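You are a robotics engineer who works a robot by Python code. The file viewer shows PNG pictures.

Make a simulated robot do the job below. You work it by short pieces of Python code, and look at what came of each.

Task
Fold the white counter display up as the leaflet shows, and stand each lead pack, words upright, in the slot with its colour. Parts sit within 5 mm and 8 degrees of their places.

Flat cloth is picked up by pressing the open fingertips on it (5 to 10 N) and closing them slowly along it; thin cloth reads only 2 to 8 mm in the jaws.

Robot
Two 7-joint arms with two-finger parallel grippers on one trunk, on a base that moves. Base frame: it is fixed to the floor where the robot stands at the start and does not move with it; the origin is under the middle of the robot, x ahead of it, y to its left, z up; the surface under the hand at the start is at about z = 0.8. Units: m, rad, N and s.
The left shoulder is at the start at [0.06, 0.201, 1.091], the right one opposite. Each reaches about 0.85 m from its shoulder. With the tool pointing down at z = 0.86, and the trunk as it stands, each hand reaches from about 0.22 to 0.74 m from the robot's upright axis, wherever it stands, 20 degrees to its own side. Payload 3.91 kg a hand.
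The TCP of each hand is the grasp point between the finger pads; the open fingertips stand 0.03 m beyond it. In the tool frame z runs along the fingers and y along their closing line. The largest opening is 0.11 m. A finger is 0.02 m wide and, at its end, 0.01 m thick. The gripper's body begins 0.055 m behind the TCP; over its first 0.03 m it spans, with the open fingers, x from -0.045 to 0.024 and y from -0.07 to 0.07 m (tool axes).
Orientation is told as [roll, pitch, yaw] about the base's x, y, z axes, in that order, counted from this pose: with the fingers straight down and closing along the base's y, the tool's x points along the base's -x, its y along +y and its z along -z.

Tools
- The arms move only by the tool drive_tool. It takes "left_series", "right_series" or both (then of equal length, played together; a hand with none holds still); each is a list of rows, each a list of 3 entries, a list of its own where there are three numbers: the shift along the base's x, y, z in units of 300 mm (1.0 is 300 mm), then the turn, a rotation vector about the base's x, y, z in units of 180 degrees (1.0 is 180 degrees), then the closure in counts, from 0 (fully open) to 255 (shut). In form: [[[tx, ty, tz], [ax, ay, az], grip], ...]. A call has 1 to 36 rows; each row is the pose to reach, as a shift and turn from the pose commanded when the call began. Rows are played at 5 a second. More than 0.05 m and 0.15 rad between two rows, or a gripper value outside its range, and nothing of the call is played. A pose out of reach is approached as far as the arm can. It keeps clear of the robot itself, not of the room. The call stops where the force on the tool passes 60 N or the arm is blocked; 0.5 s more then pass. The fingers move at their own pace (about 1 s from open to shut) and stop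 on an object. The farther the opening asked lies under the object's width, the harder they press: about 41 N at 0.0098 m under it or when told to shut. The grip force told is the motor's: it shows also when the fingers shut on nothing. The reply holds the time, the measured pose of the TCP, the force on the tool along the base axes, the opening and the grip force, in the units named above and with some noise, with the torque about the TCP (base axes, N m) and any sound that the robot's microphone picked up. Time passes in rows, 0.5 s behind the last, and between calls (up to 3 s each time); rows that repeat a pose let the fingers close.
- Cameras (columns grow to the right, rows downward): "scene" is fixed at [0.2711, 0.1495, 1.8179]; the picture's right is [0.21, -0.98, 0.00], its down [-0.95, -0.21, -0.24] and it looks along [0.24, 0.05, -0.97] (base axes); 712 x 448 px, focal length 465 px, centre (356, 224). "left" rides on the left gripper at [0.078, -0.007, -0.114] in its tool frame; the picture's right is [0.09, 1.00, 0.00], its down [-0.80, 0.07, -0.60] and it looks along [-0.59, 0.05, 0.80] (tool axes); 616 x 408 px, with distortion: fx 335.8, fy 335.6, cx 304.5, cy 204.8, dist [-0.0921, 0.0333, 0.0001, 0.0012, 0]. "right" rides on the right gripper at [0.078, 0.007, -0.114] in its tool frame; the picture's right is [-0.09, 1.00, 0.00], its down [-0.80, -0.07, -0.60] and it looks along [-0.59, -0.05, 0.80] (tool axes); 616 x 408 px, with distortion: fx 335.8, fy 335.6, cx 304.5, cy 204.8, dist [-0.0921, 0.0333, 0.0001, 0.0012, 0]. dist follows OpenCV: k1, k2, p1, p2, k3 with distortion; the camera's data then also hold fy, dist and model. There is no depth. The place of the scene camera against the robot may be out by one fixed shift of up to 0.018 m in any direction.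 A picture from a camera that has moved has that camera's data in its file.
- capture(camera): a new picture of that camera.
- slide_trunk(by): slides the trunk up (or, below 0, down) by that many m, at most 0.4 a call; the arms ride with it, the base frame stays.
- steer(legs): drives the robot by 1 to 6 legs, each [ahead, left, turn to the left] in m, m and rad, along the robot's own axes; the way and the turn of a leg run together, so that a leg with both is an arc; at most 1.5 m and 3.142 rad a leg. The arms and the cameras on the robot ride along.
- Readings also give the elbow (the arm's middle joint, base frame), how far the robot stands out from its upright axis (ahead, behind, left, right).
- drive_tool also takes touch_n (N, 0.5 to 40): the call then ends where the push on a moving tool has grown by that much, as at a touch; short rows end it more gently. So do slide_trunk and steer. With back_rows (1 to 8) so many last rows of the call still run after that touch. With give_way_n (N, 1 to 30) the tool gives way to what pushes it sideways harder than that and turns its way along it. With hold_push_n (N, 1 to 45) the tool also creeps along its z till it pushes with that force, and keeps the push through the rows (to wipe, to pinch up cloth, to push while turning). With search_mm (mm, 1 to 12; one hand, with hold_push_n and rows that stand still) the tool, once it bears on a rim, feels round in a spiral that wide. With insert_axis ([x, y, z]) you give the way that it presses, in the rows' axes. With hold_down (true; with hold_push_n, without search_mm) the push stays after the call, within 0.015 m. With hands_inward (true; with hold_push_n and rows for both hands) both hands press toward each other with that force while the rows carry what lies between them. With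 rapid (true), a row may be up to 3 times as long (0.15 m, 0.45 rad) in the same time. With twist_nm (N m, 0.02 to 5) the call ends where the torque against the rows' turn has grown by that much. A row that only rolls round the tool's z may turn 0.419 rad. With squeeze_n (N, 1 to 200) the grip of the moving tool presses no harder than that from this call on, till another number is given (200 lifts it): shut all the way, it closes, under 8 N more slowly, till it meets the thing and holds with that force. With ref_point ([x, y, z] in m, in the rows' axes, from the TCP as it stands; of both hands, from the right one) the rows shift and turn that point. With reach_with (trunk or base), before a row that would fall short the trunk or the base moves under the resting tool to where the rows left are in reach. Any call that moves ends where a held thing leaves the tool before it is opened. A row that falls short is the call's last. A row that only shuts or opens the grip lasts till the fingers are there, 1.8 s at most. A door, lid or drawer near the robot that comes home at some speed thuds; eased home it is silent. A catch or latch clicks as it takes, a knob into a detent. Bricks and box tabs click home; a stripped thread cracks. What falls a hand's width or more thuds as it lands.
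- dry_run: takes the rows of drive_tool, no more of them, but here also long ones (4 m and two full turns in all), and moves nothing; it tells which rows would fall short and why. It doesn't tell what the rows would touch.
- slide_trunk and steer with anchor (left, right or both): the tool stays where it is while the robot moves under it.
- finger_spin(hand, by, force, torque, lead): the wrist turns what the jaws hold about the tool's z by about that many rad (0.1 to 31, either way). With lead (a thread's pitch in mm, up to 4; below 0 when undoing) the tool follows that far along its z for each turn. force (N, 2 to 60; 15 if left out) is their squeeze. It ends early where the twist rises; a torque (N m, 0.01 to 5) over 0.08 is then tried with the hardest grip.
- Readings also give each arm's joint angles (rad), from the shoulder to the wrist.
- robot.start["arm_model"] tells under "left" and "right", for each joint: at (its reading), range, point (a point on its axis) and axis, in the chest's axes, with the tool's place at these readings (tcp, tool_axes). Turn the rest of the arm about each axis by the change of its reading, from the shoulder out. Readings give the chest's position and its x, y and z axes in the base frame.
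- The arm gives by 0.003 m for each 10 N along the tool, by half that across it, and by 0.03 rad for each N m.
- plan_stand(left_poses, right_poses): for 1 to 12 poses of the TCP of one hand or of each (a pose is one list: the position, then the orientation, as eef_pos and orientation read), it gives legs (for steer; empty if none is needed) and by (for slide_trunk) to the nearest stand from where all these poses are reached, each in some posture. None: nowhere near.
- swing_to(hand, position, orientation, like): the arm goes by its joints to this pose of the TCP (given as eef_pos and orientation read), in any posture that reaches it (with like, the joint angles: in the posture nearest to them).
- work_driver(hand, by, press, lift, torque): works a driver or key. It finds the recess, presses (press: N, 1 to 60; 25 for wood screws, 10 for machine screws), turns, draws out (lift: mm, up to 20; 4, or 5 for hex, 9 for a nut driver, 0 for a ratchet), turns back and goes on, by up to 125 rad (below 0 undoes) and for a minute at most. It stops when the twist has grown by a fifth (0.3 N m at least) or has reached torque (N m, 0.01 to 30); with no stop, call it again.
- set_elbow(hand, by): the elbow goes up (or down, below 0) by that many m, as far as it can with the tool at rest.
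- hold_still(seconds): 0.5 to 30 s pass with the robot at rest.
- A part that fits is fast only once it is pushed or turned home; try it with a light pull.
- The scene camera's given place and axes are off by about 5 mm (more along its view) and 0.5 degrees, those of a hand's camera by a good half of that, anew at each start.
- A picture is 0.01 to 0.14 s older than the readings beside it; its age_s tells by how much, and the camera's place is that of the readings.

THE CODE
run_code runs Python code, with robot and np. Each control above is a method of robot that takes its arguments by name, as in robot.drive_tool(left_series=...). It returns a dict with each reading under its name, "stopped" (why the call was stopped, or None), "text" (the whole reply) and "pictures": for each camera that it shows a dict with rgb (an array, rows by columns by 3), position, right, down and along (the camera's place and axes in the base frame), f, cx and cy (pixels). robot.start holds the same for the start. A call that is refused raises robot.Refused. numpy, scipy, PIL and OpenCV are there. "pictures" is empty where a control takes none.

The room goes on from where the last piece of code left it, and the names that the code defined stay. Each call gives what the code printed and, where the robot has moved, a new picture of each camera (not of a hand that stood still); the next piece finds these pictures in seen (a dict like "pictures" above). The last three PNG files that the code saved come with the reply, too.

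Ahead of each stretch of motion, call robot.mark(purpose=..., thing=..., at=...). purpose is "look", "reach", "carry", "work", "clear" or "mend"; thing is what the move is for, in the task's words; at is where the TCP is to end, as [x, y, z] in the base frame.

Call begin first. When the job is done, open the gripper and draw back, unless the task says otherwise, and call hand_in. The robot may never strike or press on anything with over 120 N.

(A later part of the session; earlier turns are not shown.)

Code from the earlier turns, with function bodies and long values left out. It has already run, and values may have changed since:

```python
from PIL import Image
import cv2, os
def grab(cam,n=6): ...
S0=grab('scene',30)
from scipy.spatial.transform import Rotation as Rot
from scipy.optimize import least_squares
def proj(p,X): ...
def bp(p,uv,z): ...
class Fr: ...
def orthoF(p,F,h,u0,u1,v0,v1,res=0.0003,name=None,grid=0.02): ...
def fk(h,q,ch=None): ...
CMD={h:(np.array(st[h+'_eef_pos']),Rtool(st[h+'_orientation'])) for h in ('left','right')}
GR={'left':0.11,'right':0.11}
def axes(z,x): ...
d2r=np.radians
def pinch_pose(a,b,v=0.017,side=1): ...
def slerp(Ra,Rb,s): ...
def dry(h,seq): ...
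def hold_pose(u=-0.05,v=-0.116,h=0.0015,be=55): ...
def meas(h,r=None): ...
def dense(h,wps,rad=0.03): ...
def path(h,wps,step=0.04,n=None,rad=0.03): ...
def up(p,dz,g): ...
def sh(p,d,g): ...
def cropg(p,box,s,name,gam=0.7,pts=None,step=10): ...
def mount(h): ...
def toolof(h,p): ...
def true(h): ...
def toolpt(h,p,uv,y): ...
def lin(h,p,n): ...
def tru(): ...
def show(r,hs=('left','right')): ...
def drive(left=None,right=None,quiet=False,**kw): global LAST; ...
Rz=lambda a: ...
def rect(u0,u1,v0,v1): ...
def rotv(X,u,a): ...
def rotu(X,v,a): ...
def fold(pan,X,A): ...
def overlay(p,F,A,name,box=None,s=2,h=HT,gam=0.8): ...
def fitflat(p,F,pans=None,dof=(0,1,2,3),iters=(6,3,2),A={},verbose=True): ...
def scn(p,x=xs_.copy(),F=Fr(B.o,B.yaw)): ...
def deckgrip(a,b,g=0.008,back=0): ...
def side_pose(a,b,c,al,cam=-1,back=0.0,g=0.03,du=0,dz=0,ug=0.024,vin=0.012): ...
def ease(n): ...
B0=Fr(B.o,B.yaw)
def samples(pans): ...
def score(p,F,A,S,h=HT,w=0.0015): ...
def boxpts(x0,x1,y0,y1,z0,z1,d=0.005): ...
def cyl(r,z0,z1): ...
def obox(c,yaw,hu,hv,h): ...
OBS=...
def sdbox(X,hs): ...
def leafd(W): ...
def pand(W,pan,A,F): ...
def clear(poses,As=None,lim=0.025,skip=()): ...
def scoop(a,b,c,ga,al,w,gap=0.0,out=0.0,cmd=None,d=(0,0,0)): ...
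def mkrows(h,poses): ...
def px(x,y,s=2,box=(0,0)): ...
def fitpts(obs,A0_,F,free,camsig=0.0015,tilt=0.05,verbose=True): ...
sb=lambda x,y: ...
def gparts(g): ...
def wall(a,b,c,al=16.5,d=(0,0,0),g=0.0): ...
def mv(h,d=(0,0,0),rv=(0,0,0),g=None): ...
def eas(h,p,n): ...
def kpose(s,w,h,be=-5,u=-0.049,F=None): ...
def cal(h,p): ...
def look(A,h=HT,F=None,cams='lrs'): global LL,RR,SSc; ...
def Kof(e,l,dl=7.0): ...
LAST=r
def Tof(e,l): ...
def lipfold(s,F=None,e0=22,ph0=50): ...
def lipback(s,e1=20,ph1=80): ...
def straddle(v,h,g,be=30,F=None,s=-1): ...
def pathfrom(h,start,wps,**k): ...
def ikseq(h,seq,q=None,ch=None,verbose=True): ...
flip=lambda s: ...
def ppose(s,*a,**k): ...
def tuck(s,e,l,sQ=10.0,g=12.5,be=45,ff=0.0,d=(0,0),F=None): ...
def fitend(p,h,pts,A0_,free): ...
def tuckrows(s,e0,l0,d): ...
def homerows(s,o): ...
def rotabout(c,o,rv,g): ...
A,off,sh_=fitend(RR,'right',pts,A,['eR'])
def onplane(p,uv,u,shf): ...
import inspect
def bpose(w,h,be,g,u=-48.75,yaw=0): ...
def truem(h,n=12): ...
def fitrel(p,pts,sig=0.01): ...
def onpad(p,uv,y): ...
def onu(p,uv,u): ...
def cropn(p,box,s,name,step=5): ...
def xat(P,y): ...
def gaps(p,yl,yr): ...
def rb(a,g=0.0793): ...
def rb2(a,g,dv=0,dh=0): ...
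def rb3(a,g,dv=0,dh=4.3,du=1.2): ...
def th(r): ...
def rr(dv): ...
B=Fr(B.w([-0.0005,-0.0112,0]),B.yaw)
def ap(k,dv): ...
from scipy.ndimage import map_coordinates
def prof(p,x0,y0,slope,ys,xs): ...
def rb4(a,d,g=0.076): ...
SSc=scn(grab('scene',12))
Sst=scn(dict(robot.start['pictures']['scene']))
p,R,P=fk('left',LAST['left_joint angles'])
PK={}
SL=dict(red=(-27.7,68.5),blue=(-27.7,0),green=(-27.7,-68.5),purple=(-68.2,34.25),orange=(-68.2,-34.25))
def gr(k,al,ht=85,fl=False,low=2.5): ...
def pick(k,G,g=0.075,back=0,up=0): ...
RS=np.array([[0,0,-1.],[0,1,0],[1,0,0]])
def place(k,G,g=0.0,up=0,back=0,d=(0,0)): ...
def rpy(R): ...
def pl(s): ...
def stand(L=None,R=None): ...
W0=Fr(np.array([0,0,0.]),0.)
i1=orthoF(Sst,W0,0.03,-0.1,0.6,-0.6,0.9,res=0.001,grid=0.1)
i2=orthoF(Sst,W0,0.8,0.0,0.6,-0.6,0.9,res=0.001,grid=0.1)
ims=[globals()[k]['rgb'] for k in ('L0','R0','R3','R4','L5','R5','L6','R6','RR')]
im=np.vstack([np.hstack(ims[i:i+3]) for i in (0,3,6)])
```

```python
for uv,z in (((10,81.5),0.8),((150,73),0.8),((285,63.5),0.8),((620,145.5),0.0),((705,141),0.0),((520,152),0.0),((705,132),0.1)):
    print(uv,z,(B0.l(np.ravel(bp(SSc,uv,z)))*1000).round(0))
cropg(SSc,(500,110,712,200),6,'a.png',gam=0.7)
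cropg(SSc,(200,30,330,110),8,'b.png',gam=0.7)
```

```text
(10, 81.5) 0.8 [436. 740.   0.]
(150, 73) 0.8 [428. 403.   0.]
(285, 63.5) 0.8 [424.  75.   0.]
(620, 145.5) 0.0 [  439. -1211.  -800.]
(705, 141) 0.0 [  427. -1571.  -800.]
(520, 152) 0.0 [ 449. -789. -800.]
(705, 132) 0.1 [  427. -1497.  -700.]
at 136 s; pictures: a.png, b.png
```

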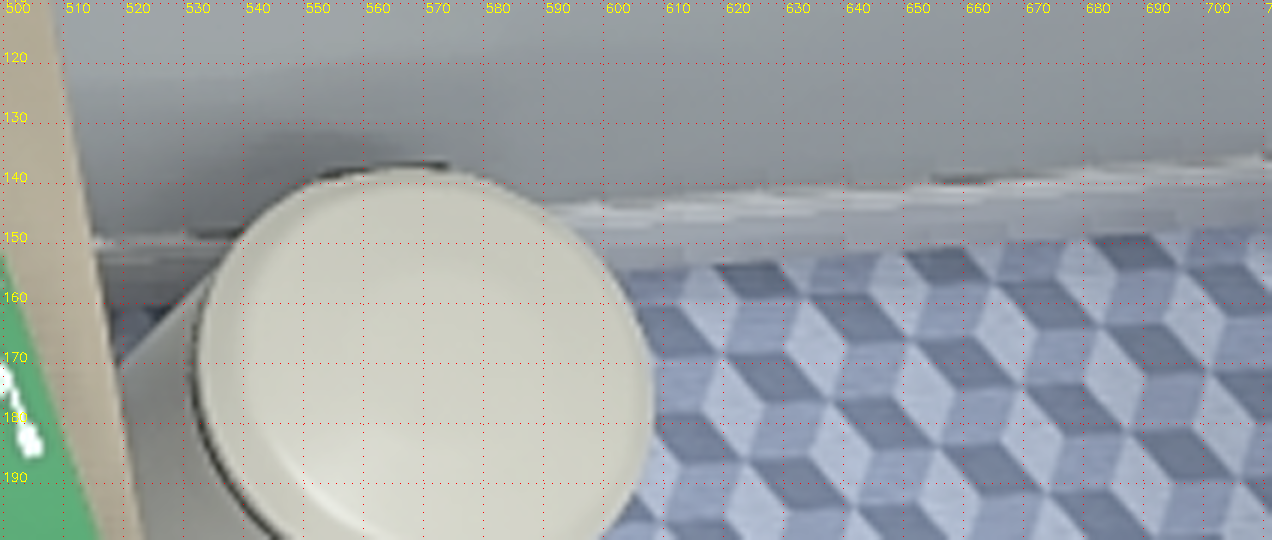

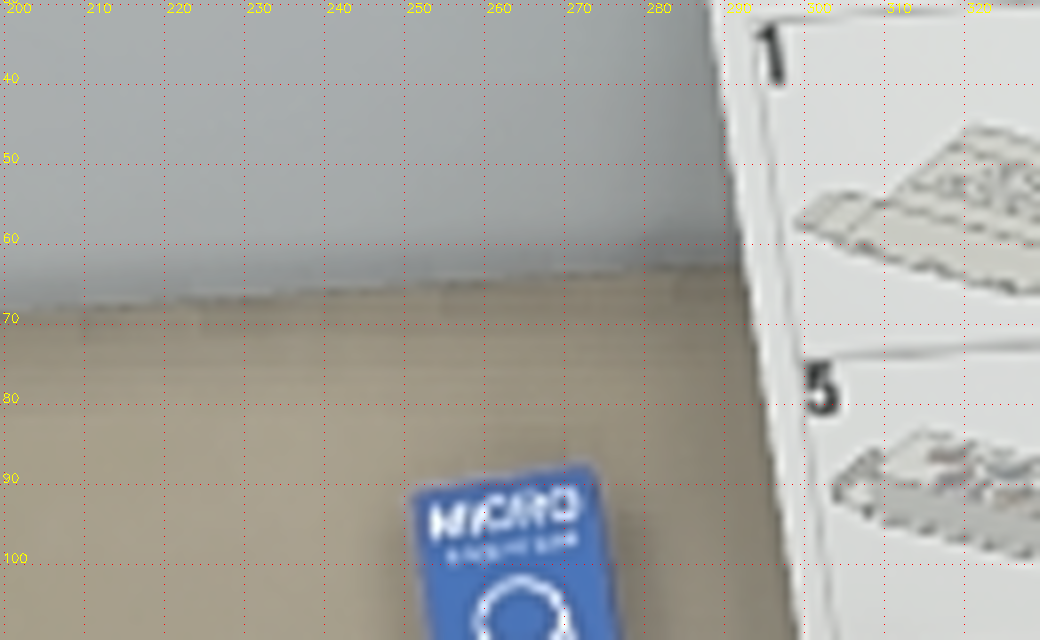

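```python
def cur_stand(): return np.array(LAST['robot x, y, heading'])
def xf(s,a,b):
    "pose riding with the robot from stand a to stand b"
    Rz=Rot.from_euler('z',b[2]-a[2]).as_matrix()
    return (Rz@(s[0]-[a[0],a[1],0])+[b[0],b[1],0],Rz@s[1],s[2])
def chest_at(s):
    return (np.array([s[0]+0.005*np.cos(s[2]),s[1]+0.005*np.sin(s[2]),1.0915]),Rot.from_euler('z',s[2]).as_matrix())
src=inspect.getsource(clear).replace('0.385','0.422'); exec(src)
for k in PK: OBS[k]=(PK[k][0],np.array([PK[k][1]/2,0.0267,0.00775]))
S_0=cur_stand(); S_1=np.array([0.148,0.05,0.0]); S_2=np.array([0.06,0.0,d2r(30)])
Gb=gr('blue',8,ht=98)
cl=(CMD['left'][0],CMD['left'][1],0.1)
l1=mv('left',(0,25,90),g=0.1)
seqL=[(l1,S_0),(pick('blue',Gb,up=0.07),S_1),(pick('blue',Gb),S_1),(pick('blue',Gb,up=0.10),S_1),(place('blue',Gb,up=0.08),S_2),(place('blue',Gb),S_2)]
relL=[xf(s,a,S_0) for s,a in seqL]
rows=pathfrom('left',cl,relL,step=0.06,rad=0.002); print(len(rows))
ikseq('left',rows)
print(dry('left',relL)['text'])
clear([pick('blue',Gb)]); clear([place('blue',Gb,g=0.06)],A)
```

```text
26
    [-0.14  1.05 -1.16  1.66 -2.12 -1.    0.45] 0.0
    [-0.19  0.98 -1.25  1.64 -2.19 -1.09  0.48] 0.0
    [-0.21  0.99 -1.31  1.6  -2.2  -1.16  0.62] 0.0
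    [-0.22  1.05 -1.34  1.54 -2.16 -1.19  0.85] 0.0
    [-0.22  1.11 -1.37  1.47 -2.14 -1.22  1.08] 0.0
    [-0.22  1.16 -1.4   1.4  -2.11 -1.26  1.32] 0.0
    [-0.2   1.21 -1.42  1.31 -2.1  -1.3   1.57] 0.0
    [-0.18  1.26 -1.44  1.21 -2.09 -1.35  1.82] 0.0
    [-0.14  1.3  -1.46  1.1  -2.08 -1.4   2.07] 0.0
    [-0.1   1.34 -1.48  0.96 -2.07 -1.46  2.34] 0.0
    [-0.04  1.37 -1.49  0.81 -2.06 -1.52  2.61] 0.0
    [ 0.03  1.41 -1.5   0.65 -2.04 -1.56  2.84] 0.0
    [ 0.08  1.49 -1.47  0.63 -2.01 -1.48  2.85] 0.0
    [ 0.04  1.41 -1.5   0.65 -2.03 -1.56  2.84] 0.0
    [-0.06  1.34 -1.53  0.78 -2.04 -1.57  2.78] 0.0
    [-0.31  1.31 -1.53  1.19 -1.95 -1.34  2.55] 0.0
    [-0.51  1.27 -1.52  1.5  -1.81 -1.15  2.33] 0.0
    [-0.68  1.23 -1.49  1.75 -1.6  -1.    2.08] 0.0
    [-0.83  1.24 -1.47  1.95 -1.29 -0.94  1.8 ] 0.0
    [-0.97  1.31 -1.45  2.12 -0.95 -0.99  1.55] 0.0
    [-1.1   1.42 -1.4   2.24 -0.61 -1.08  1.37] 0.0
    [-1.22  1.53 -1.31  2.32 -0.28 -1.16  1.25] 0.0
    [-1.35  1.64 -1.18  2.35  0.05 -1.21  1.14] 0.0
    [-1.39  1.73 -1.04  2.31  0.31 -1.26  1.03] 0.0
    [-1.33  1.8  -0.94  2.25  0.42 -1.31  0.97] 0.0
    [-1.29  1.81 -0.88  2.21  0.46 -1.34  0.92] 0.0
left hand would fall short: row 5, 6 (row 5: the arm would meet the other arm; short by 0.136 m and 0.593 rad; another posture of the arm reaches the last pose; with reach_with the robot looks for a place from which the rows are in reach)
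clear: {'fing/table': (2.4, 0), 'fing/blue': (10.8, 0), 'body/leaflet': (15.3, 0), 'wrist/wall': (19.9, 0)}
clear: {'cam/table': (15.8, 0)}
at 136 s; pictures: scene
```

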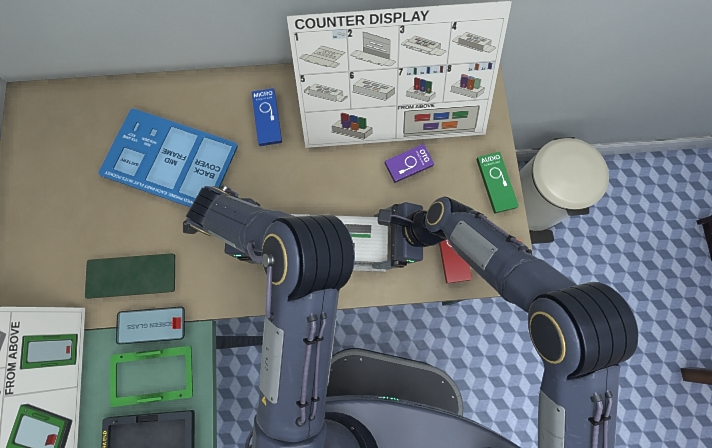

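```python
S_2=np.array([0.075,0.02,d2r(30)])
GbL=gr('blue',-45,ht=30,fl=True)
def gr2(k,al,ht):
    a=d2r(al); z=np.array([-np.sin(a),0,-np.cos(a)]); x=np.array([-np.cos(a),0,np.sin(a)])
    return np.array([-PK[k][1]/2+(ht-2.5)/1000,0,-0.004])-0.03*z,axes(z,x)
GbR=gr2('blue',70,112)
def hpose(c,phi,psi): return B.w(np.array(c)/1000),B.R@Rot.from_euler('z',d2r(phi)).as_matrix()@Rot.from_euler('y',-d2r(psi)).as_matrix()
def at(H,G,g,back=0): R=H[1]@G[1]; return (H[0]+H[1]@G[0]-back*R[:,2],R,g)
HO=hpose((35,0,130),-72,18)
ch=chest_at(S_2)
cr=(CMD['right'][0],CMD['right'][1],0.1)
def sim(h,start,wps,q=None,every=3):
    rows=pathfrom(h,start,wps,step=0.05,rad=0.002); qs=ikseq(h,rows,q,ch,verbose=False)
    for i,(s,q) in enumerate(zip(rows,qs)):
        if i%every==0 or i==len(rows)-1:
            p,R,P=fk(h,q,ch); print('  ',(B.l(s[0])*1000).round(0),q.round(2),'err',round(np.linalg.norm(p-s[0])*1000,1),'elbow',P[3].round(2),'wrist',P[5].round(2))
    return qs[-1]
print('left'); ql=sim('left',cl,[mv('left',(0,20,50)),pick('blue',GbL,back=0.06),pick('blue',GbL),pick('blue',GbL,up=0.04),at(HO,GbL,0)],every=2)
print('right'); qr=sim('right',cr,[at(HO,GbR,0.07,0.06),at(HO,GbR,0.07),place('blue',GbR,up=0.06),place('blue',GbR)],every=2)
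last=place('blue',GbR)
for k in ('green','red','orange','purple'):
    G=gr(k,40,ht=70); print(k)
    qr=sim('right',last,[pick(k,G,up=0.06),pick(k,G),pick(k,G,up=0.04),place(k,G,up=0.06),place(k,G)],q=qr,every=4); last=place(k,G)
    clear([pick(k,G),pick(k,G,up=0.05)])
clear([pick('blue',GbL)],A)
```

```text
left
   [-48. 152.  50.] [-0.62  1.22 -1.    1.59 -2.18 -0.97  0.58] err 0.0 elbow [0.32 0.24 1.26] wrist [0.43 0.44 1.05]
   [-26. 161.  80.] [-0.68  1.2  -1.07  1.56 -2.21 -0.95  0.5 ] err 0.0 elbow [0.31 0.22 1.28] wrist [0.44 0.43 1.08]
   [ 13. 154.  79.] [-0.74  1.24 -1.05  1.54 -2.18 -0.77  0.29] err 0.0 elbow [0.32 0.2  1.27] wrist [0.46 0.4  1.08]
   [ 53. 147.  77.] [-0.76  1.26 -1.    1.52 -2.13 -0.56  0.04] err 0.0 elbow [0.32 0.19 1.27] wrist [0.47 0.38 1.07]
   [ 92. 140.  76.] [-0.71  1.24 -0.85  1.5  -2.09 -0.3  -0.3 ] err 0.0 elbow [0.32 0.21 1.27] wrist [0.48 0.36 1.05]
   [131. 133.  74.] [-0.48  1.15 -0.47  1.45 -2.25  0.04 -0.63] err 0.0 elbow [0.31 0.29 1.27] wrist [0.49 0.36 1.03]
   [188. 139.  32.] [-0.36  1.33 -0.39  1.18 -2.32  0.06 -0.72] err 0.0 elbow [0.34 0.31 1.21] wrist [0.54 0.38 0.98]
   [167. 130.  79.] [-0.16  1.13 -0.05  1.35 -2.54  0.1  -0.92] err 0.0 elbow [0.29 0.38 1.24] wrist [0.5  0.39 1.02]
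   [129. 113.  92.] [ 0.22  1.08  0.4   1.49 -2.76  0.04 -1.27] err 0.0 elbow [0.22 0.47 1.22] wrist [0.46 0.42 1.02]
   [ 91.  96. 106.] [ 0.41  1.08  0.56  1.54 -2.75 -0.22 -1.61] err 0.0 elbow [0.18 0.51 1.2 ] wrist [0.43 0.45 1.02]
   [ 53.  78. 120.] [ 0.45  1.06  0.56  1.52 -2.72 -0.54 -1.84] err 0.0 elbow [0.17 0.51 1.2 ] wrist [0.42 0.47 1.02]
   [ 21.  64. 131.] [ 0.42  1.05  0.5   1.49 -2.71 -0.81 -2.  ] err 0.0 elbow [0.18 0.51 1.21] wrist [0.43 0.48 1.03]
   [ 15.  61. 133.] [ 0.4   1.04  0.47  1.48 -2.69 -0.87 -2.04] err 0.0 elbow [0.18 0.5  1.21] wrist [0.43 0.49 1.03]
right
   [ -37. -126.   66.] [0.19 0.73 0.1  2.09 0.68 0.23 1.09] err 0.0 elbow [ 0.49 -0.12  1.31] wrist [0.52 0.02 1.04]
   [  17. -117.  131.] [0.21 0.67 0.08 1.85 0.59 0.66 1.11] err 0.0 elbow [ 0.48 -0.13  1.32] wrist [0.6  0.02 1.08]
   [ 67. -98. 187.] [0.24 0.74 0.13 1.55 0.57 1.   1.12] err 0.0 elbow [ 0.49 -0.13  1.31] wrist [0.67 0.03 1.11]
   [ 47. -57. 162.] [0.12 0.79 0.12 1.57 0.5  0.87 1.1 ] err 0.0 elbow [ 0.49 -0.1   1.31] wrist [0.64 0.09 1.1 ]
   [ 30. -45. 170.] [-0.06  0.74  0.04  1.59  0.29  0.84  1.12] err 0.0 elbow [ 0.46 -0.07  1.33] wrist [0.61 0.13 1.14]
   [ 14. -33. 178.] [-0.26  0.71 -0.04  1.62  0.08  0.81  1.16] err 0.0 elbow [ 0.43 -0.05  1.35] wrist [0.57 0.16 1.17]
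   [ -3. -22. 185.] [-0.47  0.7  -0.13  1.65 -0.14  0.79  1.22] err 0.0 elbow [ 0.4  -0.02  1.37] wrist [0.52 0.2  1.19]
   [-19. -10. 193.] [-0.68  0.71 -0.22  1.7  -0.36  0.77  1.28] err 0.0 elbow [ 0.36 -0.    1.38] wrist [0.46 0.23 1.19]
   [-34.   0. 188.] [-0.86  0.76 -0.31  1.75 -0.55  0.73  1.35] err 0.0 elbow [0.32 0.02 1.38] wrist [0.41 0.24 1.18]
   [-34.   0. 140.] [-0.85  0.86 -0.34  1.78 -0.58  0.6   1.41] err 0.0 elbow [0.32 0.05 1.36] wrist [0.41 0.24 1.13]
green
   [-26. -18. 138.] [-0.77  0.83 -0.3   1.79 -0.56  0.61  1.32] err 0.0 elbow [0.34 0.04 1.37] wrist [0.43 0.23 1.13]
   [  45. -191.  116.] [-0.08  0.75 -0.09  1.62 -0.33  1.    0.47] err 0.0 elbow [ 0.46 -0.07  1.33] wrist [0.62 0.1  1.12]
   [ 119. -373.   92.] [ 0.3   1.09 -0.15  0.89 -0.34  1.73 -0.15] err 0.0 elbow [ 0.55 -0.1   1.21] wrist [ 0.81 -0.03  1.05]
   [  88. -317.   87.] [ 0.18  0.87 -0.14  1.36 -0.32  1.25  0.07] err 0.0 elbow [ 0.51 -0.1   1.28] wrist [0.72 0.   1.08]
   [  16. -189.  119.] [-0.5   0.63 -0.47  2.05 -0.6   0.39  0.88] err 0.0 elbow [ 0.38 -0.04  1.38] wrist [0.5  0.07 1.12]
   [-52. -69. 138.] [-1.6   1.36 -1.05  2.2  -0.19 -0.01  1.5 ] err 0.0 elbow [0.08 0.12 1.27] wrist [0.32 0.16 1.07]
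   [-52. -69.  89.] [-1.57  1.53 -0.98  2.18 -0.1  -0.1   1.56] err 0.0 elbow [0.08 0.15 1.22] wrist [0.32 0.16 1.02]
clear: {'fing/table': (2.2, 0), 'fing/green': (10.8, 0)}
red
   [-51. -77.  89.] [-1.5   1.45 -0.97  2.19 -0.15 -0.11  1.51] err 0.0 elbow [0.1  0.15 1.25] wrist [0.33 0.15 1.03]
   [ -47. -157.   90.] [-0.7   0.74 -0.54  2.16 -0.45  0.28  0.97] err 0.0 elbow [0.36 0.01 1.38] wrist [0.45 0.1  1.09]
   [ -43. -241.   91.] [-0.08  0.73 -0.23  1.83 -0.17  1.01  0.3 ] err 0.0 elbow [ 0.46 -0.07  1.34] wrist [0.59 0.05 1.08]
   [ -41. -271.   73.] [ 0.04  0.86 -0.22  1.67 -0.14  1.24  0.16] err 0.0 elbow [ 0.5  -0.07  1.29] wrist [0.64 0.03 1.03]
   [ -46. -131.  105.] [-0.5   0.72 -0.31  1.95 -0.24  0.65  0.72] err 0.0 elbow [ 0.39 -0.01  1.37] wrist [0.49 0.13 1.11]
   [-50.   8. 136.] [-1.31  1.09 -0.78  1.88 -0.32  0.36  1.4 ] err 0.0 elbow [0.19 0.1  1.34] wrist [0.34 0.24 1.11]
   [-52.  69.  89.] [-1.5   1.53 -0.89  1.71 -0.26  0.33  1.71] err 0.0 elbow [0.1  0.16 1.22] wrist [0.29 0.29 1.02]
clear: {'fing/table': (2.2, 0), 'fing/red': (10.8, 0)}
orange
   [-51.  50.  89.] [-1.47  1.45 -0.87  1.77 -0.27  0.29  1.68] err 0.0 elbow [0.11 0.15 1.24] wrist [0.3  0.28 1.03]
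   [ -45. -129.   90.] [-0.7   0.76 -0.5   2.12 -0.4   0.27  1.15] err 0.0 elbow [0.36 0.02 1.37] wrist [0.45 0.11 1.09]
   [ -38. -317.   91.] [ 0.21  0.6  -0.21  1.88 -0.1   0.96  0.31] err 0.0 elbow [ 0.46 -0.14  1.34] wrist [ 0.61 -0.07  1.08]
   [ -37. -391.   73.] [ 0.41  0.74 -0.25  1.65 -0.08  1.24  0.13] err 0.0 elbow [ 0.5  -0.17  1.29] wrist [ 0.67 -0.14  1.03]
   [ -60. -244.  105.] [-0.21  0.49 -0.32  2.2  -0.29  0.48  0.69] err 0.0 elbow [ 0.4  -0.11  1.38] wrist [ 0.5  -0.    1.11]
   [-82. -98. 136.] [-1.45  1.02 -0.95  2.28 -0.23  0.09  1.36] err 0.0 elbow [0.16 0.07 1.36] wrist [0.33 0.13 1.1 ]
   [-92. -34.  89.] [-1.7   1.52 -0.93  2.12 -0.05  0.07  1.61] err 0.0 elbow [0.04 0.12 1.22] wrist [0.27 0.18 1.02]
clear: {'fing/table': (2.2, 0), 'fing/orange': (10.8, 0)}
purple
   [-84. -41.  89.] [-1.63  1.47 -0.92  2.13 -0.06  0.04  1.59] err 0.0 elbow [0.06 0.13 1.24] wrist [0.29 0.18 1.03]
   [  -0. -102.   90.] [-0.81  0.89 -0.64  2.03 -0.21  0.13  1.33] err 0.0 elbow [0.33 0.06 1.36] wrist [0.46 0.13 1.08]
   [  88. -166.   91.] [ 0.03  0.78 -0.13  1.61  0.11  0.7   0.93] err 0.0 elbow [ 0.48 -0.08  1.31] wrist [0.65 0.05 1.09]
   [ 159. -218.   55.] [ 0.37  1.09 -0.03  1.04  0.34  1.24  0.94] err 0.0 elbow [ 0.55 -0.12  1.2 ] wrist [ 0.78 -0.03  1.01]
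   [ 100. -159.   90.] [ 0.08  0.83 -0.1   1.52  0.15  0.78  0.94] err 0.0 elbow [ 0.49 -0.08  1.3 ] wrist [0.67 0.05 1.08]
   [ 12. -70. 117.] [-0.76  0.83 -0.55  1.9  -0.16  0.32  1.31] err 0.0 elbow [0.35 0.04 1.37] wrist [0.48 0.16 1.11]
   [-76.  18. 144.] [-1.57  1.27 -0.92  1.93 -0.22  0.32  1.61] err 0.0 elbow [0.1  0.11 1.3 ] wrist [0.29 0.24 1.09]
   [-92.  34.  89.] [-1.65  1.52 -0.89  1.88 -0.19  0.27  1.73] err 0.0 elbow [0.05 0.13 1.22] wrist [0.26 0.25 1.02]
clear: {'fing/table': (2.2, 0), 'fing/leaflet': (8.9, 0), 'fing/purple': (10.8, 0), 'body/leaflet': (4.4, 0)}
clear: {'fing/table': (2.1, 0), 'fing/leaflet': (22.7, 0), 'fing/tray': (23.8, 0), 'fing/blue': (10.8, 0)}
at 136 s; pictures: none, as the robot has not moved
```

```python
def dry2(L,R):
    n=max(len(L),len(R)); L=list(L)+[L[-1]]*(n-len(L)); R=list(R)+[R[-1]]*(n-len(R))
    try: return robot.dry_run(left_series=mkrows('left',[(s[0],s[1],0.08) for s in L]),right_series=mkrows('right',[(s[0],s[1],0.08) for s in R]))['text']
    except robot.Refused as e: return 'refused '+str(e)
parkL=(B.w([0.02,0.25,0.17]),at(HO,GbL,0)[1],0.075)
for S_2 in (np.array([0.06,0.015,d2r(28)]),np.array([0.075,0.02,d2r(30)]),np.array([0.09,0.0,d2r(22)])):
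    f=lambda L:[xf(s,S_2,S_0) for s in L]
    print(S_2)
    print(dry2([mv('left',(0,20,50))]+f([pick('blue',GbL,back=0.06),pick('blue',GbL),pick('blue',GbL,up=0.04),at(HO,GbL,0),at(HO,GbL,0),parkL]),
           [mv('right',(0,-30,50))]+f([at(HO,GbR,0.07,0.06)]*4+[at(HO,GbR,0.07)]*2+[place('blue',GbR,up=0.06),place('blue',GbR)])))
    for k,al in (('green',35),('red',38),('orange',38),('purple',25)):
        G=gr(k,al,ht=69)
        print(k,dry2([mv('left',(0,20,50))]+f([parkL]),[mv('right',(0,-30,50))]+f([pick(k,G,up=0.06),pick(k,G),pick(k,G,up=0.04),place(k,G,up=0.065),place(k,G),place(k,G,back=0.04)])))
print(dry2([mv('left',(0,20,50)),pick('blue',GbL,back=0.06)],[mv('right',(0,-30,50)),at(HO,GbR,0.07,0.06)]))
for al in (15,25,35):
    for ht in (66,80):
        G=gr('purple',al,ht=ht); print(al,ht); clear([pick('purple',G,g=0.068)]); clear([place('purple',G,g=0.06)],A)
```

```text
[0.06   0.015  0.4887]
every row is in reach
green left hand would fall short: row 2, 3, 4, 5, 6, 7 (row 2: joint 6, 7 at its end (1 is at the shoulder); short by 0.088 m and 0.995 rad; another posture of the arm reaches the last pose; with reach_with the robot looks for a place from which the rows are in reach)
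red left hand would fall short: row 2, 3, 4, 5, 6, 7 (row 2: joint 6, 7 at its end (1 is at the shoulder); short by 0.088 m and 0.995 rad; another posture of the arm reaches the last pose; with reach_with the robot looks for a place from which the rows are in reach)
orange left hand would fall short: row 2, 3, 4, 5, 6, 7 (row 2: joint 6, 7 at its end (1 is at the shoulder); short by 0.088 m and 0.995 rad; another posture of the arm reaches the last pose; with reach_with the robot looks for a place from which the rows are in reach)
purple left hand would fall short: row 2, 3, 4, 5, 6, 7 (row 2: joint 6, 7 at its end (1 is at the shoulder); short by 0.088 m and 0.995 rad; another posture of the arm reaches the last pose; with reach_with the robot looks for a place from which the rows are in reach)
[0.075  0.02   0.5236]
every row is in reach
green left hand would fall short: row 2, 3, 4, 5, 6, 7 (row 2: joint 6, 7 at its end (1 is at the shoulder); short by 0.088 m and 0.942 rad; another posture of the arm reaches the last pose; with reach_with the robot looks for a place from which the rows are in reach)
red left hand would fall short: row 2, 3, 4, 5, 6, 7 (row 2: joint 6, 7 at its end (1 is at the shoulder); short by 0.088 m and 0.942 rad; another posture of the arm reaches the last pose; with reach_with the robot looks for a place from which the rows are in reach)
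orange left hand would fall short: row 2, 3, 4, 5, 6, 7 (row 2: joint 6, 7 at its end (1 is at the shoulder); short by 0.088 m and 0.942 rad; another posture of the arm reaches the last pose; with reach_with the robot looks for a place from which the rows are in reach)
purple left hand would fall short: row 2, 3, 4, 5, 6, 7 (row 2: joint 6, 7 at its end (1 is at the shoulder); short by 0.088 m and 0.942 rad; another posture of the arm reaches the last pose; with reach_with the robot looks for a place from which the rows are in reach)
[0.09  0.    0.384]
every row is in reach
green left hand would fall short: row 2, 3, 4, 5, 6, 7 (row 2: joint 6, 7 at its end (1 is at the shoulder); short by 0.054 m and 0.942 rad; another posture of the arm reaches the last pose; with reach_with the robot looks for a place from which the rows are in reach)
red left hand would fall short: row 2, 3, 4, 5, 6, 7 (row 2: joint 6, 7 at its end (1 is at the shoulder); short by 0.054 m and 0.942 rad; another posture of the arm reaches the last pose; with reach_with the robot looks for a place from which the rows are in reach)
orange left hand would fall short: row 2, 3, 4, 5, 6, 7 (row 2: joint 6, 7 at its end (1 is at the shoulder); short by 0.054 m and 0.942 rad; another posture of the arm reaches the last pose; with reach_with the robot looks for a place from which the rows are in reach)
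purple left hand would fall short: row 2, 3, 4, 5, 6, 7 (row 2: joint 6, 7 at its end (1 is at the shoulder); short by 0.054 m and 0.942 rad; another posture of the arm reaches the last pose; with reach_with the robot looks for a place from which the rows are in reach)
every row is in reach
15 66
clear: {'fing/table': (2.4, 0), 'fing/leaflet': (12.8, 0), 'fing/purple': (7.3, 0)}
clear: {'fing/deck': (3.2, 0), 'fing/front': (12.0, 0), 'cam/table': (2.4, 0)}
15 80
clear: {'fing/table': (2.4, 0), 'fing/leaflet': (8.3, 0), 'fing/purple': (7.3, 0), 'body/leaflet': (21.8, 0)}
clear: {'fing/deck': (17.2, 0), 'cam/table': (16.4, 0)}
25 66
clear: {'fing/table': (2.3, 0), 'fing/leaflet': (13.0, 0), 'fing/purple': (7.3, 0), 'body/leaflet': (18.1, 0)}
clear: {'fing/deck': (3.8, 0), 'fing/front': (15.3, 0)}
25 80
clear: {'fing/table': (2.3, 0), 'fing/leaflet': (8.5, 0), 'fing/purple': (7.3, 0), 'body/leaflet': (14.2, 0)}
clear: {'fing/deck': (17.8, 0)}
35 66
clear: {'fing/table': (2.2, 0), 'fing/leaflet': (13.3, 0), 'fing/purple': (7.3, 0), 'body/leaflet': (9.8, 0)}
clear: {'fing/deck': (4.7, 0), 'fing/front': (17.3, 0)}
35 80
clear: {'fing/table': (2.2, 0), 'fing/leaflet': (8.7, 0), 'fing/purple': (7.3, 0), 'body/leaflet': (5.9, 0)}
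clear: {'fing/deck': (18.7, 0)}
at 136 s; pictures: scene
```

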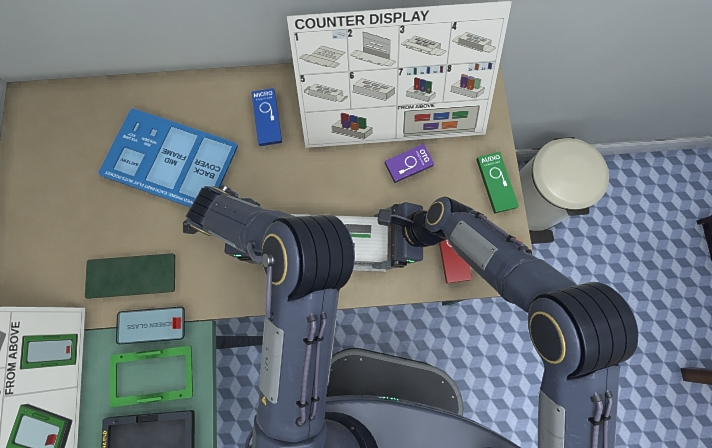

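```python
for S_2 in (np.array([0.06,0.015,d2r(28)]),np.array([0.075,0.02,d2r(30)]),np.array([0.09,0.0,d2r(22)])):
    f=lambda L:[xf(s,S_2,S_0) for s in L]
    print(S_2)
    for k,al in (('green',35),('red',38),('orange',38),('purple',25)):
        G=gr(k,al,ht=69)
        print(k,dry2([mv('left',(0,20,50))]+f([pick('blue',GbL,back=0.06),at(HO,GbL,0),parkL]),[mv('right',(0,-30,50))]+f([at(HO,GbR,0.07,0.06)]*3+[pick(k,G,up=0.06),pick(k,G),pick(k,G,up=0.04),place(k,G,up=0.065),place(k,G),place(k,G,back=0.04)])))
```

```text
[0.06   0.015  0.4887]
green every row is in reach
red every row is in reach
orange every row is in reach
purple every row is in reach
[0.075  0.02   0.5236]
green every row is in reach
red every row is in reach
orange every row is in reach
purple every row is in reach
[0.09  0.    0.384]
green every row is in reach
red every row is in reach
orange every row is in reach
purple every row is in reach
at 136 s; pictures: scene
```

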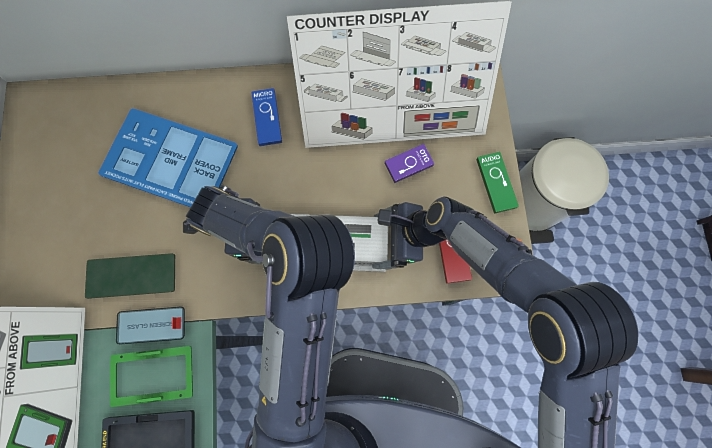

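```python
e=mv('left',(0,5,34),(4,0,0),g=0.098)
robot.mark(purpose='clear',thing='left end flap of the counter display',at=list(map(float,e[0])))
r=drive(left=[mv('left',(0,-1.5,0),g=0.092),mv('left',(0,-1.5,0),g=0.098),mv('left',(0,2,5),(0.5,0,0),g=0.098),mv('left',(0,4.5,21),(2.4,0,0),g=0.098),e])
LL=cal('left',grab('left',12))
cropg(LL,(190,110,420,230),6,'a.png',gam=0.7)
```

```text
t 137.7 stopped: None {}
  left tcpB [-50.  150.3  68.7] err [-1.9  0.5  3.3] rot [0.004 0.002 0.002] F [-0.4  0.1  0.6] T [-0.005 -0.03   0.   ] open 0.0984 g 0.0 q [-0.22  1.03 -1.21  1.7  -2.16 -0.96  0.49]
  right tcpB [ -48.5 -128.9   50.5] err [ 1.1 -0.2 -0.7] rot [ 0.006  0.003 -0.002] F [ 0.7 -0.7  1.3] T [ 0.385  0.054 -0.07 ] open 0.0964 g 37.7 q [-0.49  1.19 -0.13  1.4   0.55  0.64  1.4 ]
at 138 s; pictures: scene, left, a.png
```

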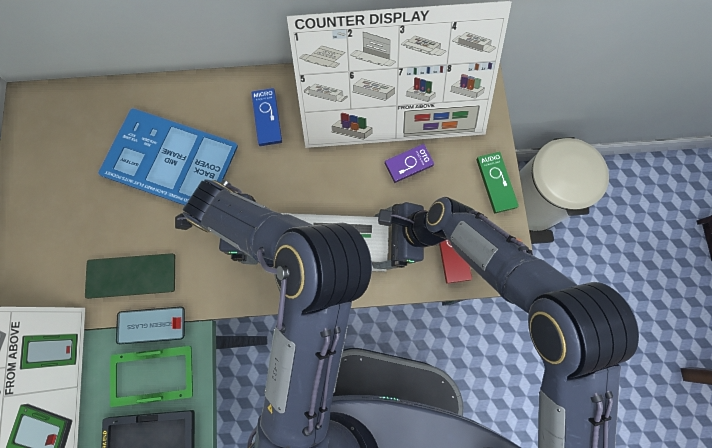

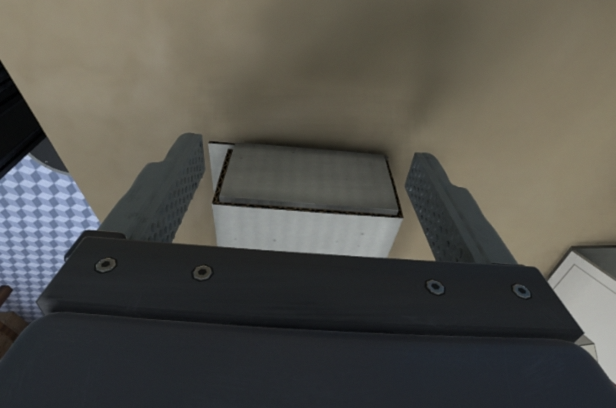

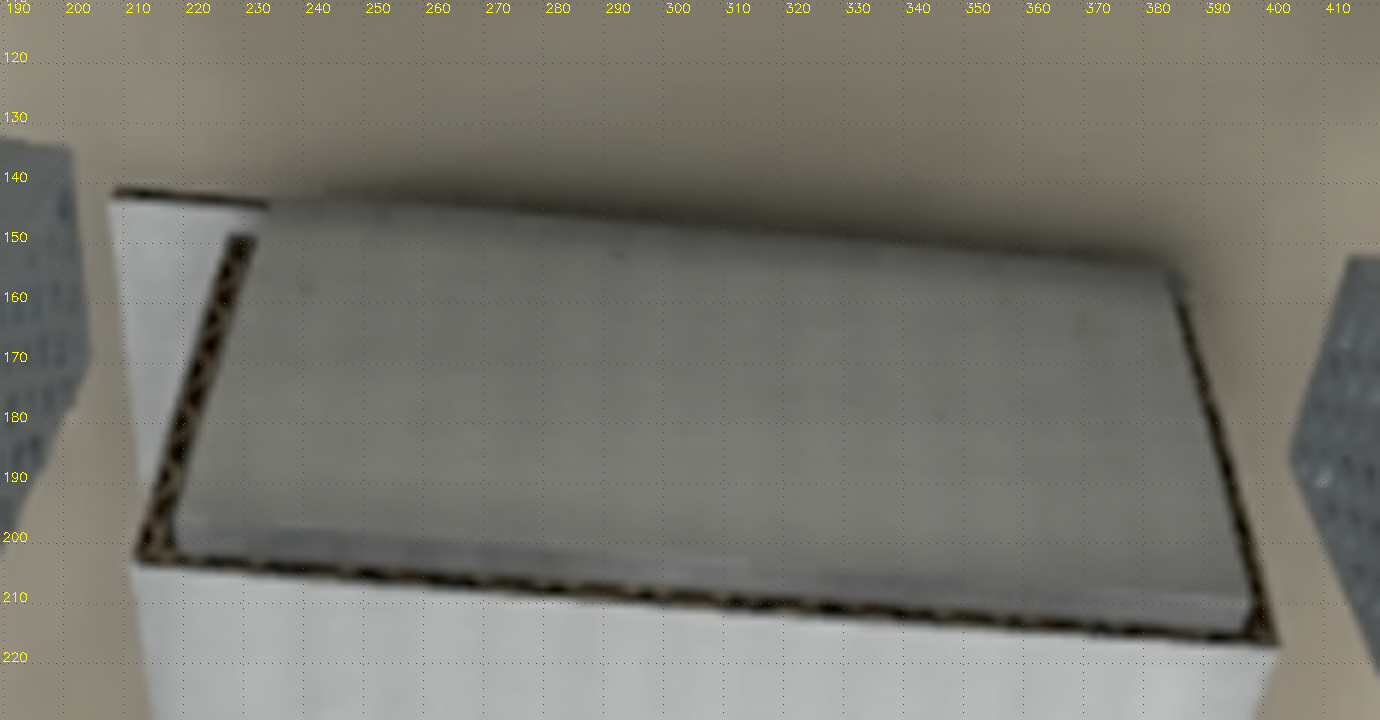

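```python
tob,tow=fitrel(LL,[((-97.5,131,52.6),(211.5,203.2)),((-0.75,131,52.6),(403,217.4)),((-97.5,131,2.7),(227.7,148.5)),((-110,133,1.2),(207.8,141.3)),((-94,133,1.2),(234.3,143.6))])
for e_ in (86,88,90,92,94):
    a=d2r(e_-90); print(e_,proj(LL,tow([[u,132.5+1.25*np.cos(a)-46.5*np.sin(a),1.3+46.5*np.cos(a)] for u in (-93.75,-4.25)])).round(1).ravel())
hb=pick('blue',GbL,g=0.074,back=0.055)
mid=(B.w([0.02,0.15,0.098]),slerp(CMD['left'][1],hb[1],0.3),0.09)
wl=[mv('left',(0,4,26),g=0.098),mid,hb]
rowsL=path('left',wl,step=0.042)
clear(path('left',wl,step=0.008),A)
CMDsave=GR['right']; GR['right']=0.109
rb_=(CMD['right'][0]-0.04*CMD['right'][1][:,2],CMD['right'][1],0.109)
wait=at(HO,GbR,0.074,0.07)
wr=[rb_,wait]; rowsR=[mv('right',g=0.103),mv('right',g=0.109)]+path('right',wr,n=len(rowsL)-2)
clear(path('right',wr,step=0.008),A); GR['right']=CMDsave
print(len(rowsL),dry2(rowsL,rowsR))
```

```text
shift [ 1.19 -5.6  -1.64] rot [-0.32  0.67 -1.01] res [-0.3  0.2 -0.1  0.   0.5 -0.9 -0.1  0.5  0.   0.2]
86 [219.8 188.2 397.7 201.8]
88 [220.  190.8 396.9 204.3]
90 [220.2 193.4 396.  206.6]
92 [220.5 195.8 395.1 208.9]
94 [220.7 198.1 394.2 211. ]
clear: {'fing/back': (5.4, 0), 'fing/deck': (6.8, 0), 'fing/front': (5.7, 0), 'fing/endL': (4.3, 0), 'fing/lipL': (5.9, 0)}
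clear: {'fing/table': (22.5, 0), 'fing/floor': (20.2, 0), 'fing/back': (5.6, 0), 'fing/deck': (3.4, 4), 'fing/front': (2.9, 4), 'fing/endR': (6.6, 4), 'fing/lipR': (6.6, 4)}
14 right hand would fall short: row 14 (row 14: joint 4 at its end (1 is at the shoulder); short by 0.004 m and 0.017 rad; no clear posture reaches the last pose from here; it does with the base 0.1 m ahead and 0.0 to the left; it does with the tool turned by [0.07, -0.14, -0.209] rad about the base axes; with reach_with the robot looks for a place from which the rows are in reach)
at 138 s; pictures: scene
```

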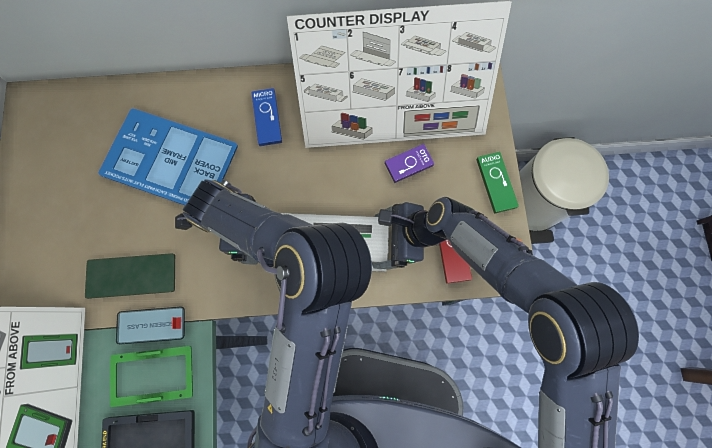

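```python
HO=hpose((5,5,135),-75,18)
wait=at(HO,GbR,0.074,0.07)
GR['right']=0.109
rb_=(CMD['right'][0]+B.R@[0,-0.012,0.052],CMD['right'][1],0.109)
w_=(rb_[0]+0.6*(wait[0]-rb_[0]),slerp(rb_[1],wait[1],0.6),0.085)
wr=[rb_,w_]; rowsR=[mv('right',g=0.103),mv('right',g=0.109),mv('right',(0,0,1),g=0.109)]+path('right',wr,n=len(rowsL)-3,rad=0.02)
clear(path('right',wr,step=0.008,rad=0.02),A); GR['right']=CMDsave
t_=dry2(rowsL,rowsR); print(t_)
if t_.startswith('every'):
    robot.mark(purpose='reach',thing='blue lead pack',at=list(map(float,pick('blue',GbL)[0])))
    r=drive(left=rowsL,right=rowsR,squeeze_n=16)
```

```text
clear: {'fing/table': (22.9, 0), 'fing/floor': (20.6, 0), 'fing/back': (5.6, 3), 'fing/deck': (6.8, 0), 'fing/front': (6.3, 0), 'fing/endR': (8.4, 2), 'fing/lipR': (8.4, 3)}
every row is in reach
t 141.6 stopped: None {}
  left tcpB [151.3 129.2  72.8] err [ 0.4 -2.3  3.1] rot [-0.005 -0.004 -0.001] F [-1.4 -0.2 -0.5] T [ 0.    0.   -0.02] open 0.0741 g 0.0 q [ 0.27  0.88 -0.16  1.52 -2.48  0.23 -0.78]
  right tcpB [   3.1 -125.   164.8] err [ 1.1 -1.6 -0.1] rot [-0.003 -0.005 -0.001] F [ 0.5  0.  -0.3] T [-0.026  0.025 -0.03 ] open 0.0861 g 0.1 q [-0.4   1.15 -0.06  1.07  0.55  1.08  1.36]
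at 142 s; pictures: scene, right, left
```

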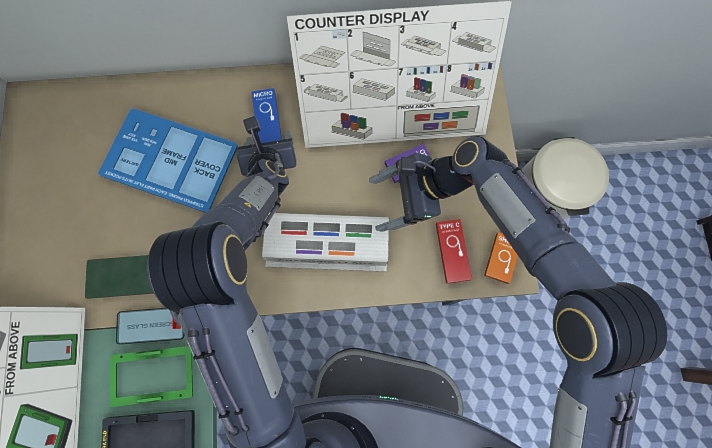

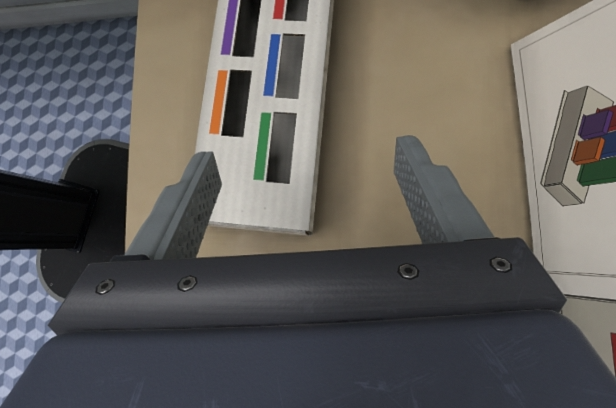

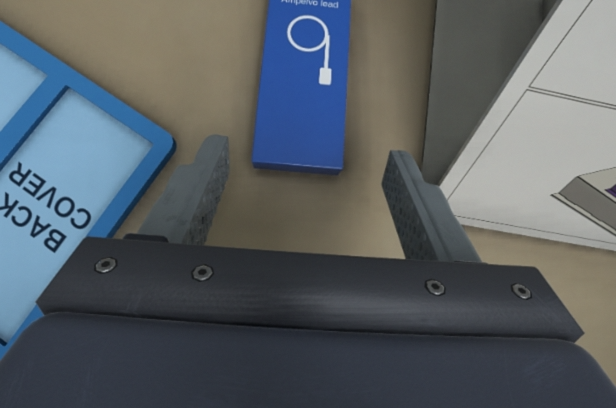

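```python
SSc=scn(grab('scene',14)); SA=SSc; LL=cal('left',grab('left',6)); RR=cal('right',grab('right',6))
def edgefit(p,segs,F,free=(0,1,5),rng=2.5,n=14,it=3,verbose=True,Rm=None,extra=None):
    "segs: list of (X0,X1) mm in frame; finds the strongest colour edge across each; fits pose (and extra params by callable segs)"
    o=F.o if hasattr(F,'o') else F[0]; R0=F.R if hasattr(F,'R') else F[1]
    img=cv2.GaussianBlur(p['rgb'].astype(np.float32),(0,0),0.5); H,W=img.shape[:2]
    ne=0 if extra is None else len(extra); x=np.r_[np.zeros(len(free)),extra if ne else []]
    def pts(x):
        y=np.zeros(6); y[list(free)]=x[:len(free)]; S=segs(x[len(free):]) if ne else segs
        R=R0@Rot.from_rotvec(d2r(y[3:])).as_matrix(); t=np.linspace(0.12,0.88,n)[:,None]
        X=np.vstack([np.array(a)+t*(np.array(b)-np.array(a)) for a,b in S]); D=np.vstack([np.tile(np.array(b,float)-np.array(a),(n,1)) for a,b in S])
        w=lambda X:o+R0@y[:3]/1000+X@R.T/1000
        return proj(p,w(X)),proj(p,w(X+0.01*D)),(o+R0@y[:3]/1000,R)
    for k in range(it):
        U,U2,_=pts(x); T=U2-U; T/=np.linalg.norm(T,axis=1)[:,None]; N=np.c_[-T[:,1],T[:,0]]
        s=np.arange(-(rng if k==0 else min(rng,1.6)),(rng if k==0 else min(rng,1.6))+.01,0.1); Q=U[:,None]+s[None,:,None]*N[:,None]
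        V=np.stack([map_coordinates(img[...,c],[Q[...,1],Q[...,0]],order=3,mode='nearest') for c in range(3)],-1)
        Gm=np.linalg.norm(np.gradient(V,axis=1),axis=2)*10; i=Gm.argmax(1); E=Q[np.arange(len(U)),i]
        ok=(Gm.max(1)>8)&(i>0)&(i<len(s)-1)&(U[:,0]>3)&(U[:,0]<W-4)&(U[:,1]>3)&(U[:,1]<H-4)
        sol=least_squares(lambda x:np.r_[(((pts(x)[0]-E)*N).sum(1))[ok],x[:len(free)]*0.02],x,loss='cauchy',f_scale=0.4); x=sol.x
    if verbose: print('fit',x.round(2),'n',ok.sum(),'/',len(ok),'med res',np.median(np.abs(sol.fun)).round(2))
    return pts(x)[2],x
def rect(u,v,du,dv,h): 
    c=[(u-du,v-dv,h),(u+du,v-dv,h),(u+du,v+dv,h),(u-du,v+dv,h)]; return [(c[i],c[(i+1)%4]) for i in range(4)]
SLS={k:rect(SL[k][0],SL[k][1],9.2,28.3,52.6) for k in SL}
allsl=sum(SLS.values(),[])
(o,R),x=edgefit(SSc,allsl,B,rng=1.8)
Bs=Fr(np.r_[o[:2],0.8],B.yaw+d2r(x[2]))
(o,R),x=edgefit(RR,allsl,Bs,rng=4,free=(0,1,2,5))
ims=[]
for k in ('green','red','orange'):
    F=PK[k][0]; ims.append(orthoF(SSc,F,0.00775,-0.08,0.08,-0.04,0.04,res=0.00025,grid=0.01))
ims.append(orthoF(LL,PK['blue'][0],0.00775,-0.08,0.08,-0.04,0.04,res=0.00025,grid=0.01))
Image.fromarray(np.hstack(ims)).save('a.png')
overlay(SSc,Bs,A,'b.png',box=(235,190,415,290),s=7); overlay(RR,Bs,A,'c.png',box=(150,0,400,250),s=4)
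```

```text
fit [ 1.7  -5.12 -0.4 ] n 279 / 280 med res 0.2
fit [-1.62  0.83  0.36  0.24] n 230 / 280 med res 0.1
at 142 s; pictures: a.png, b.png, c.png
```

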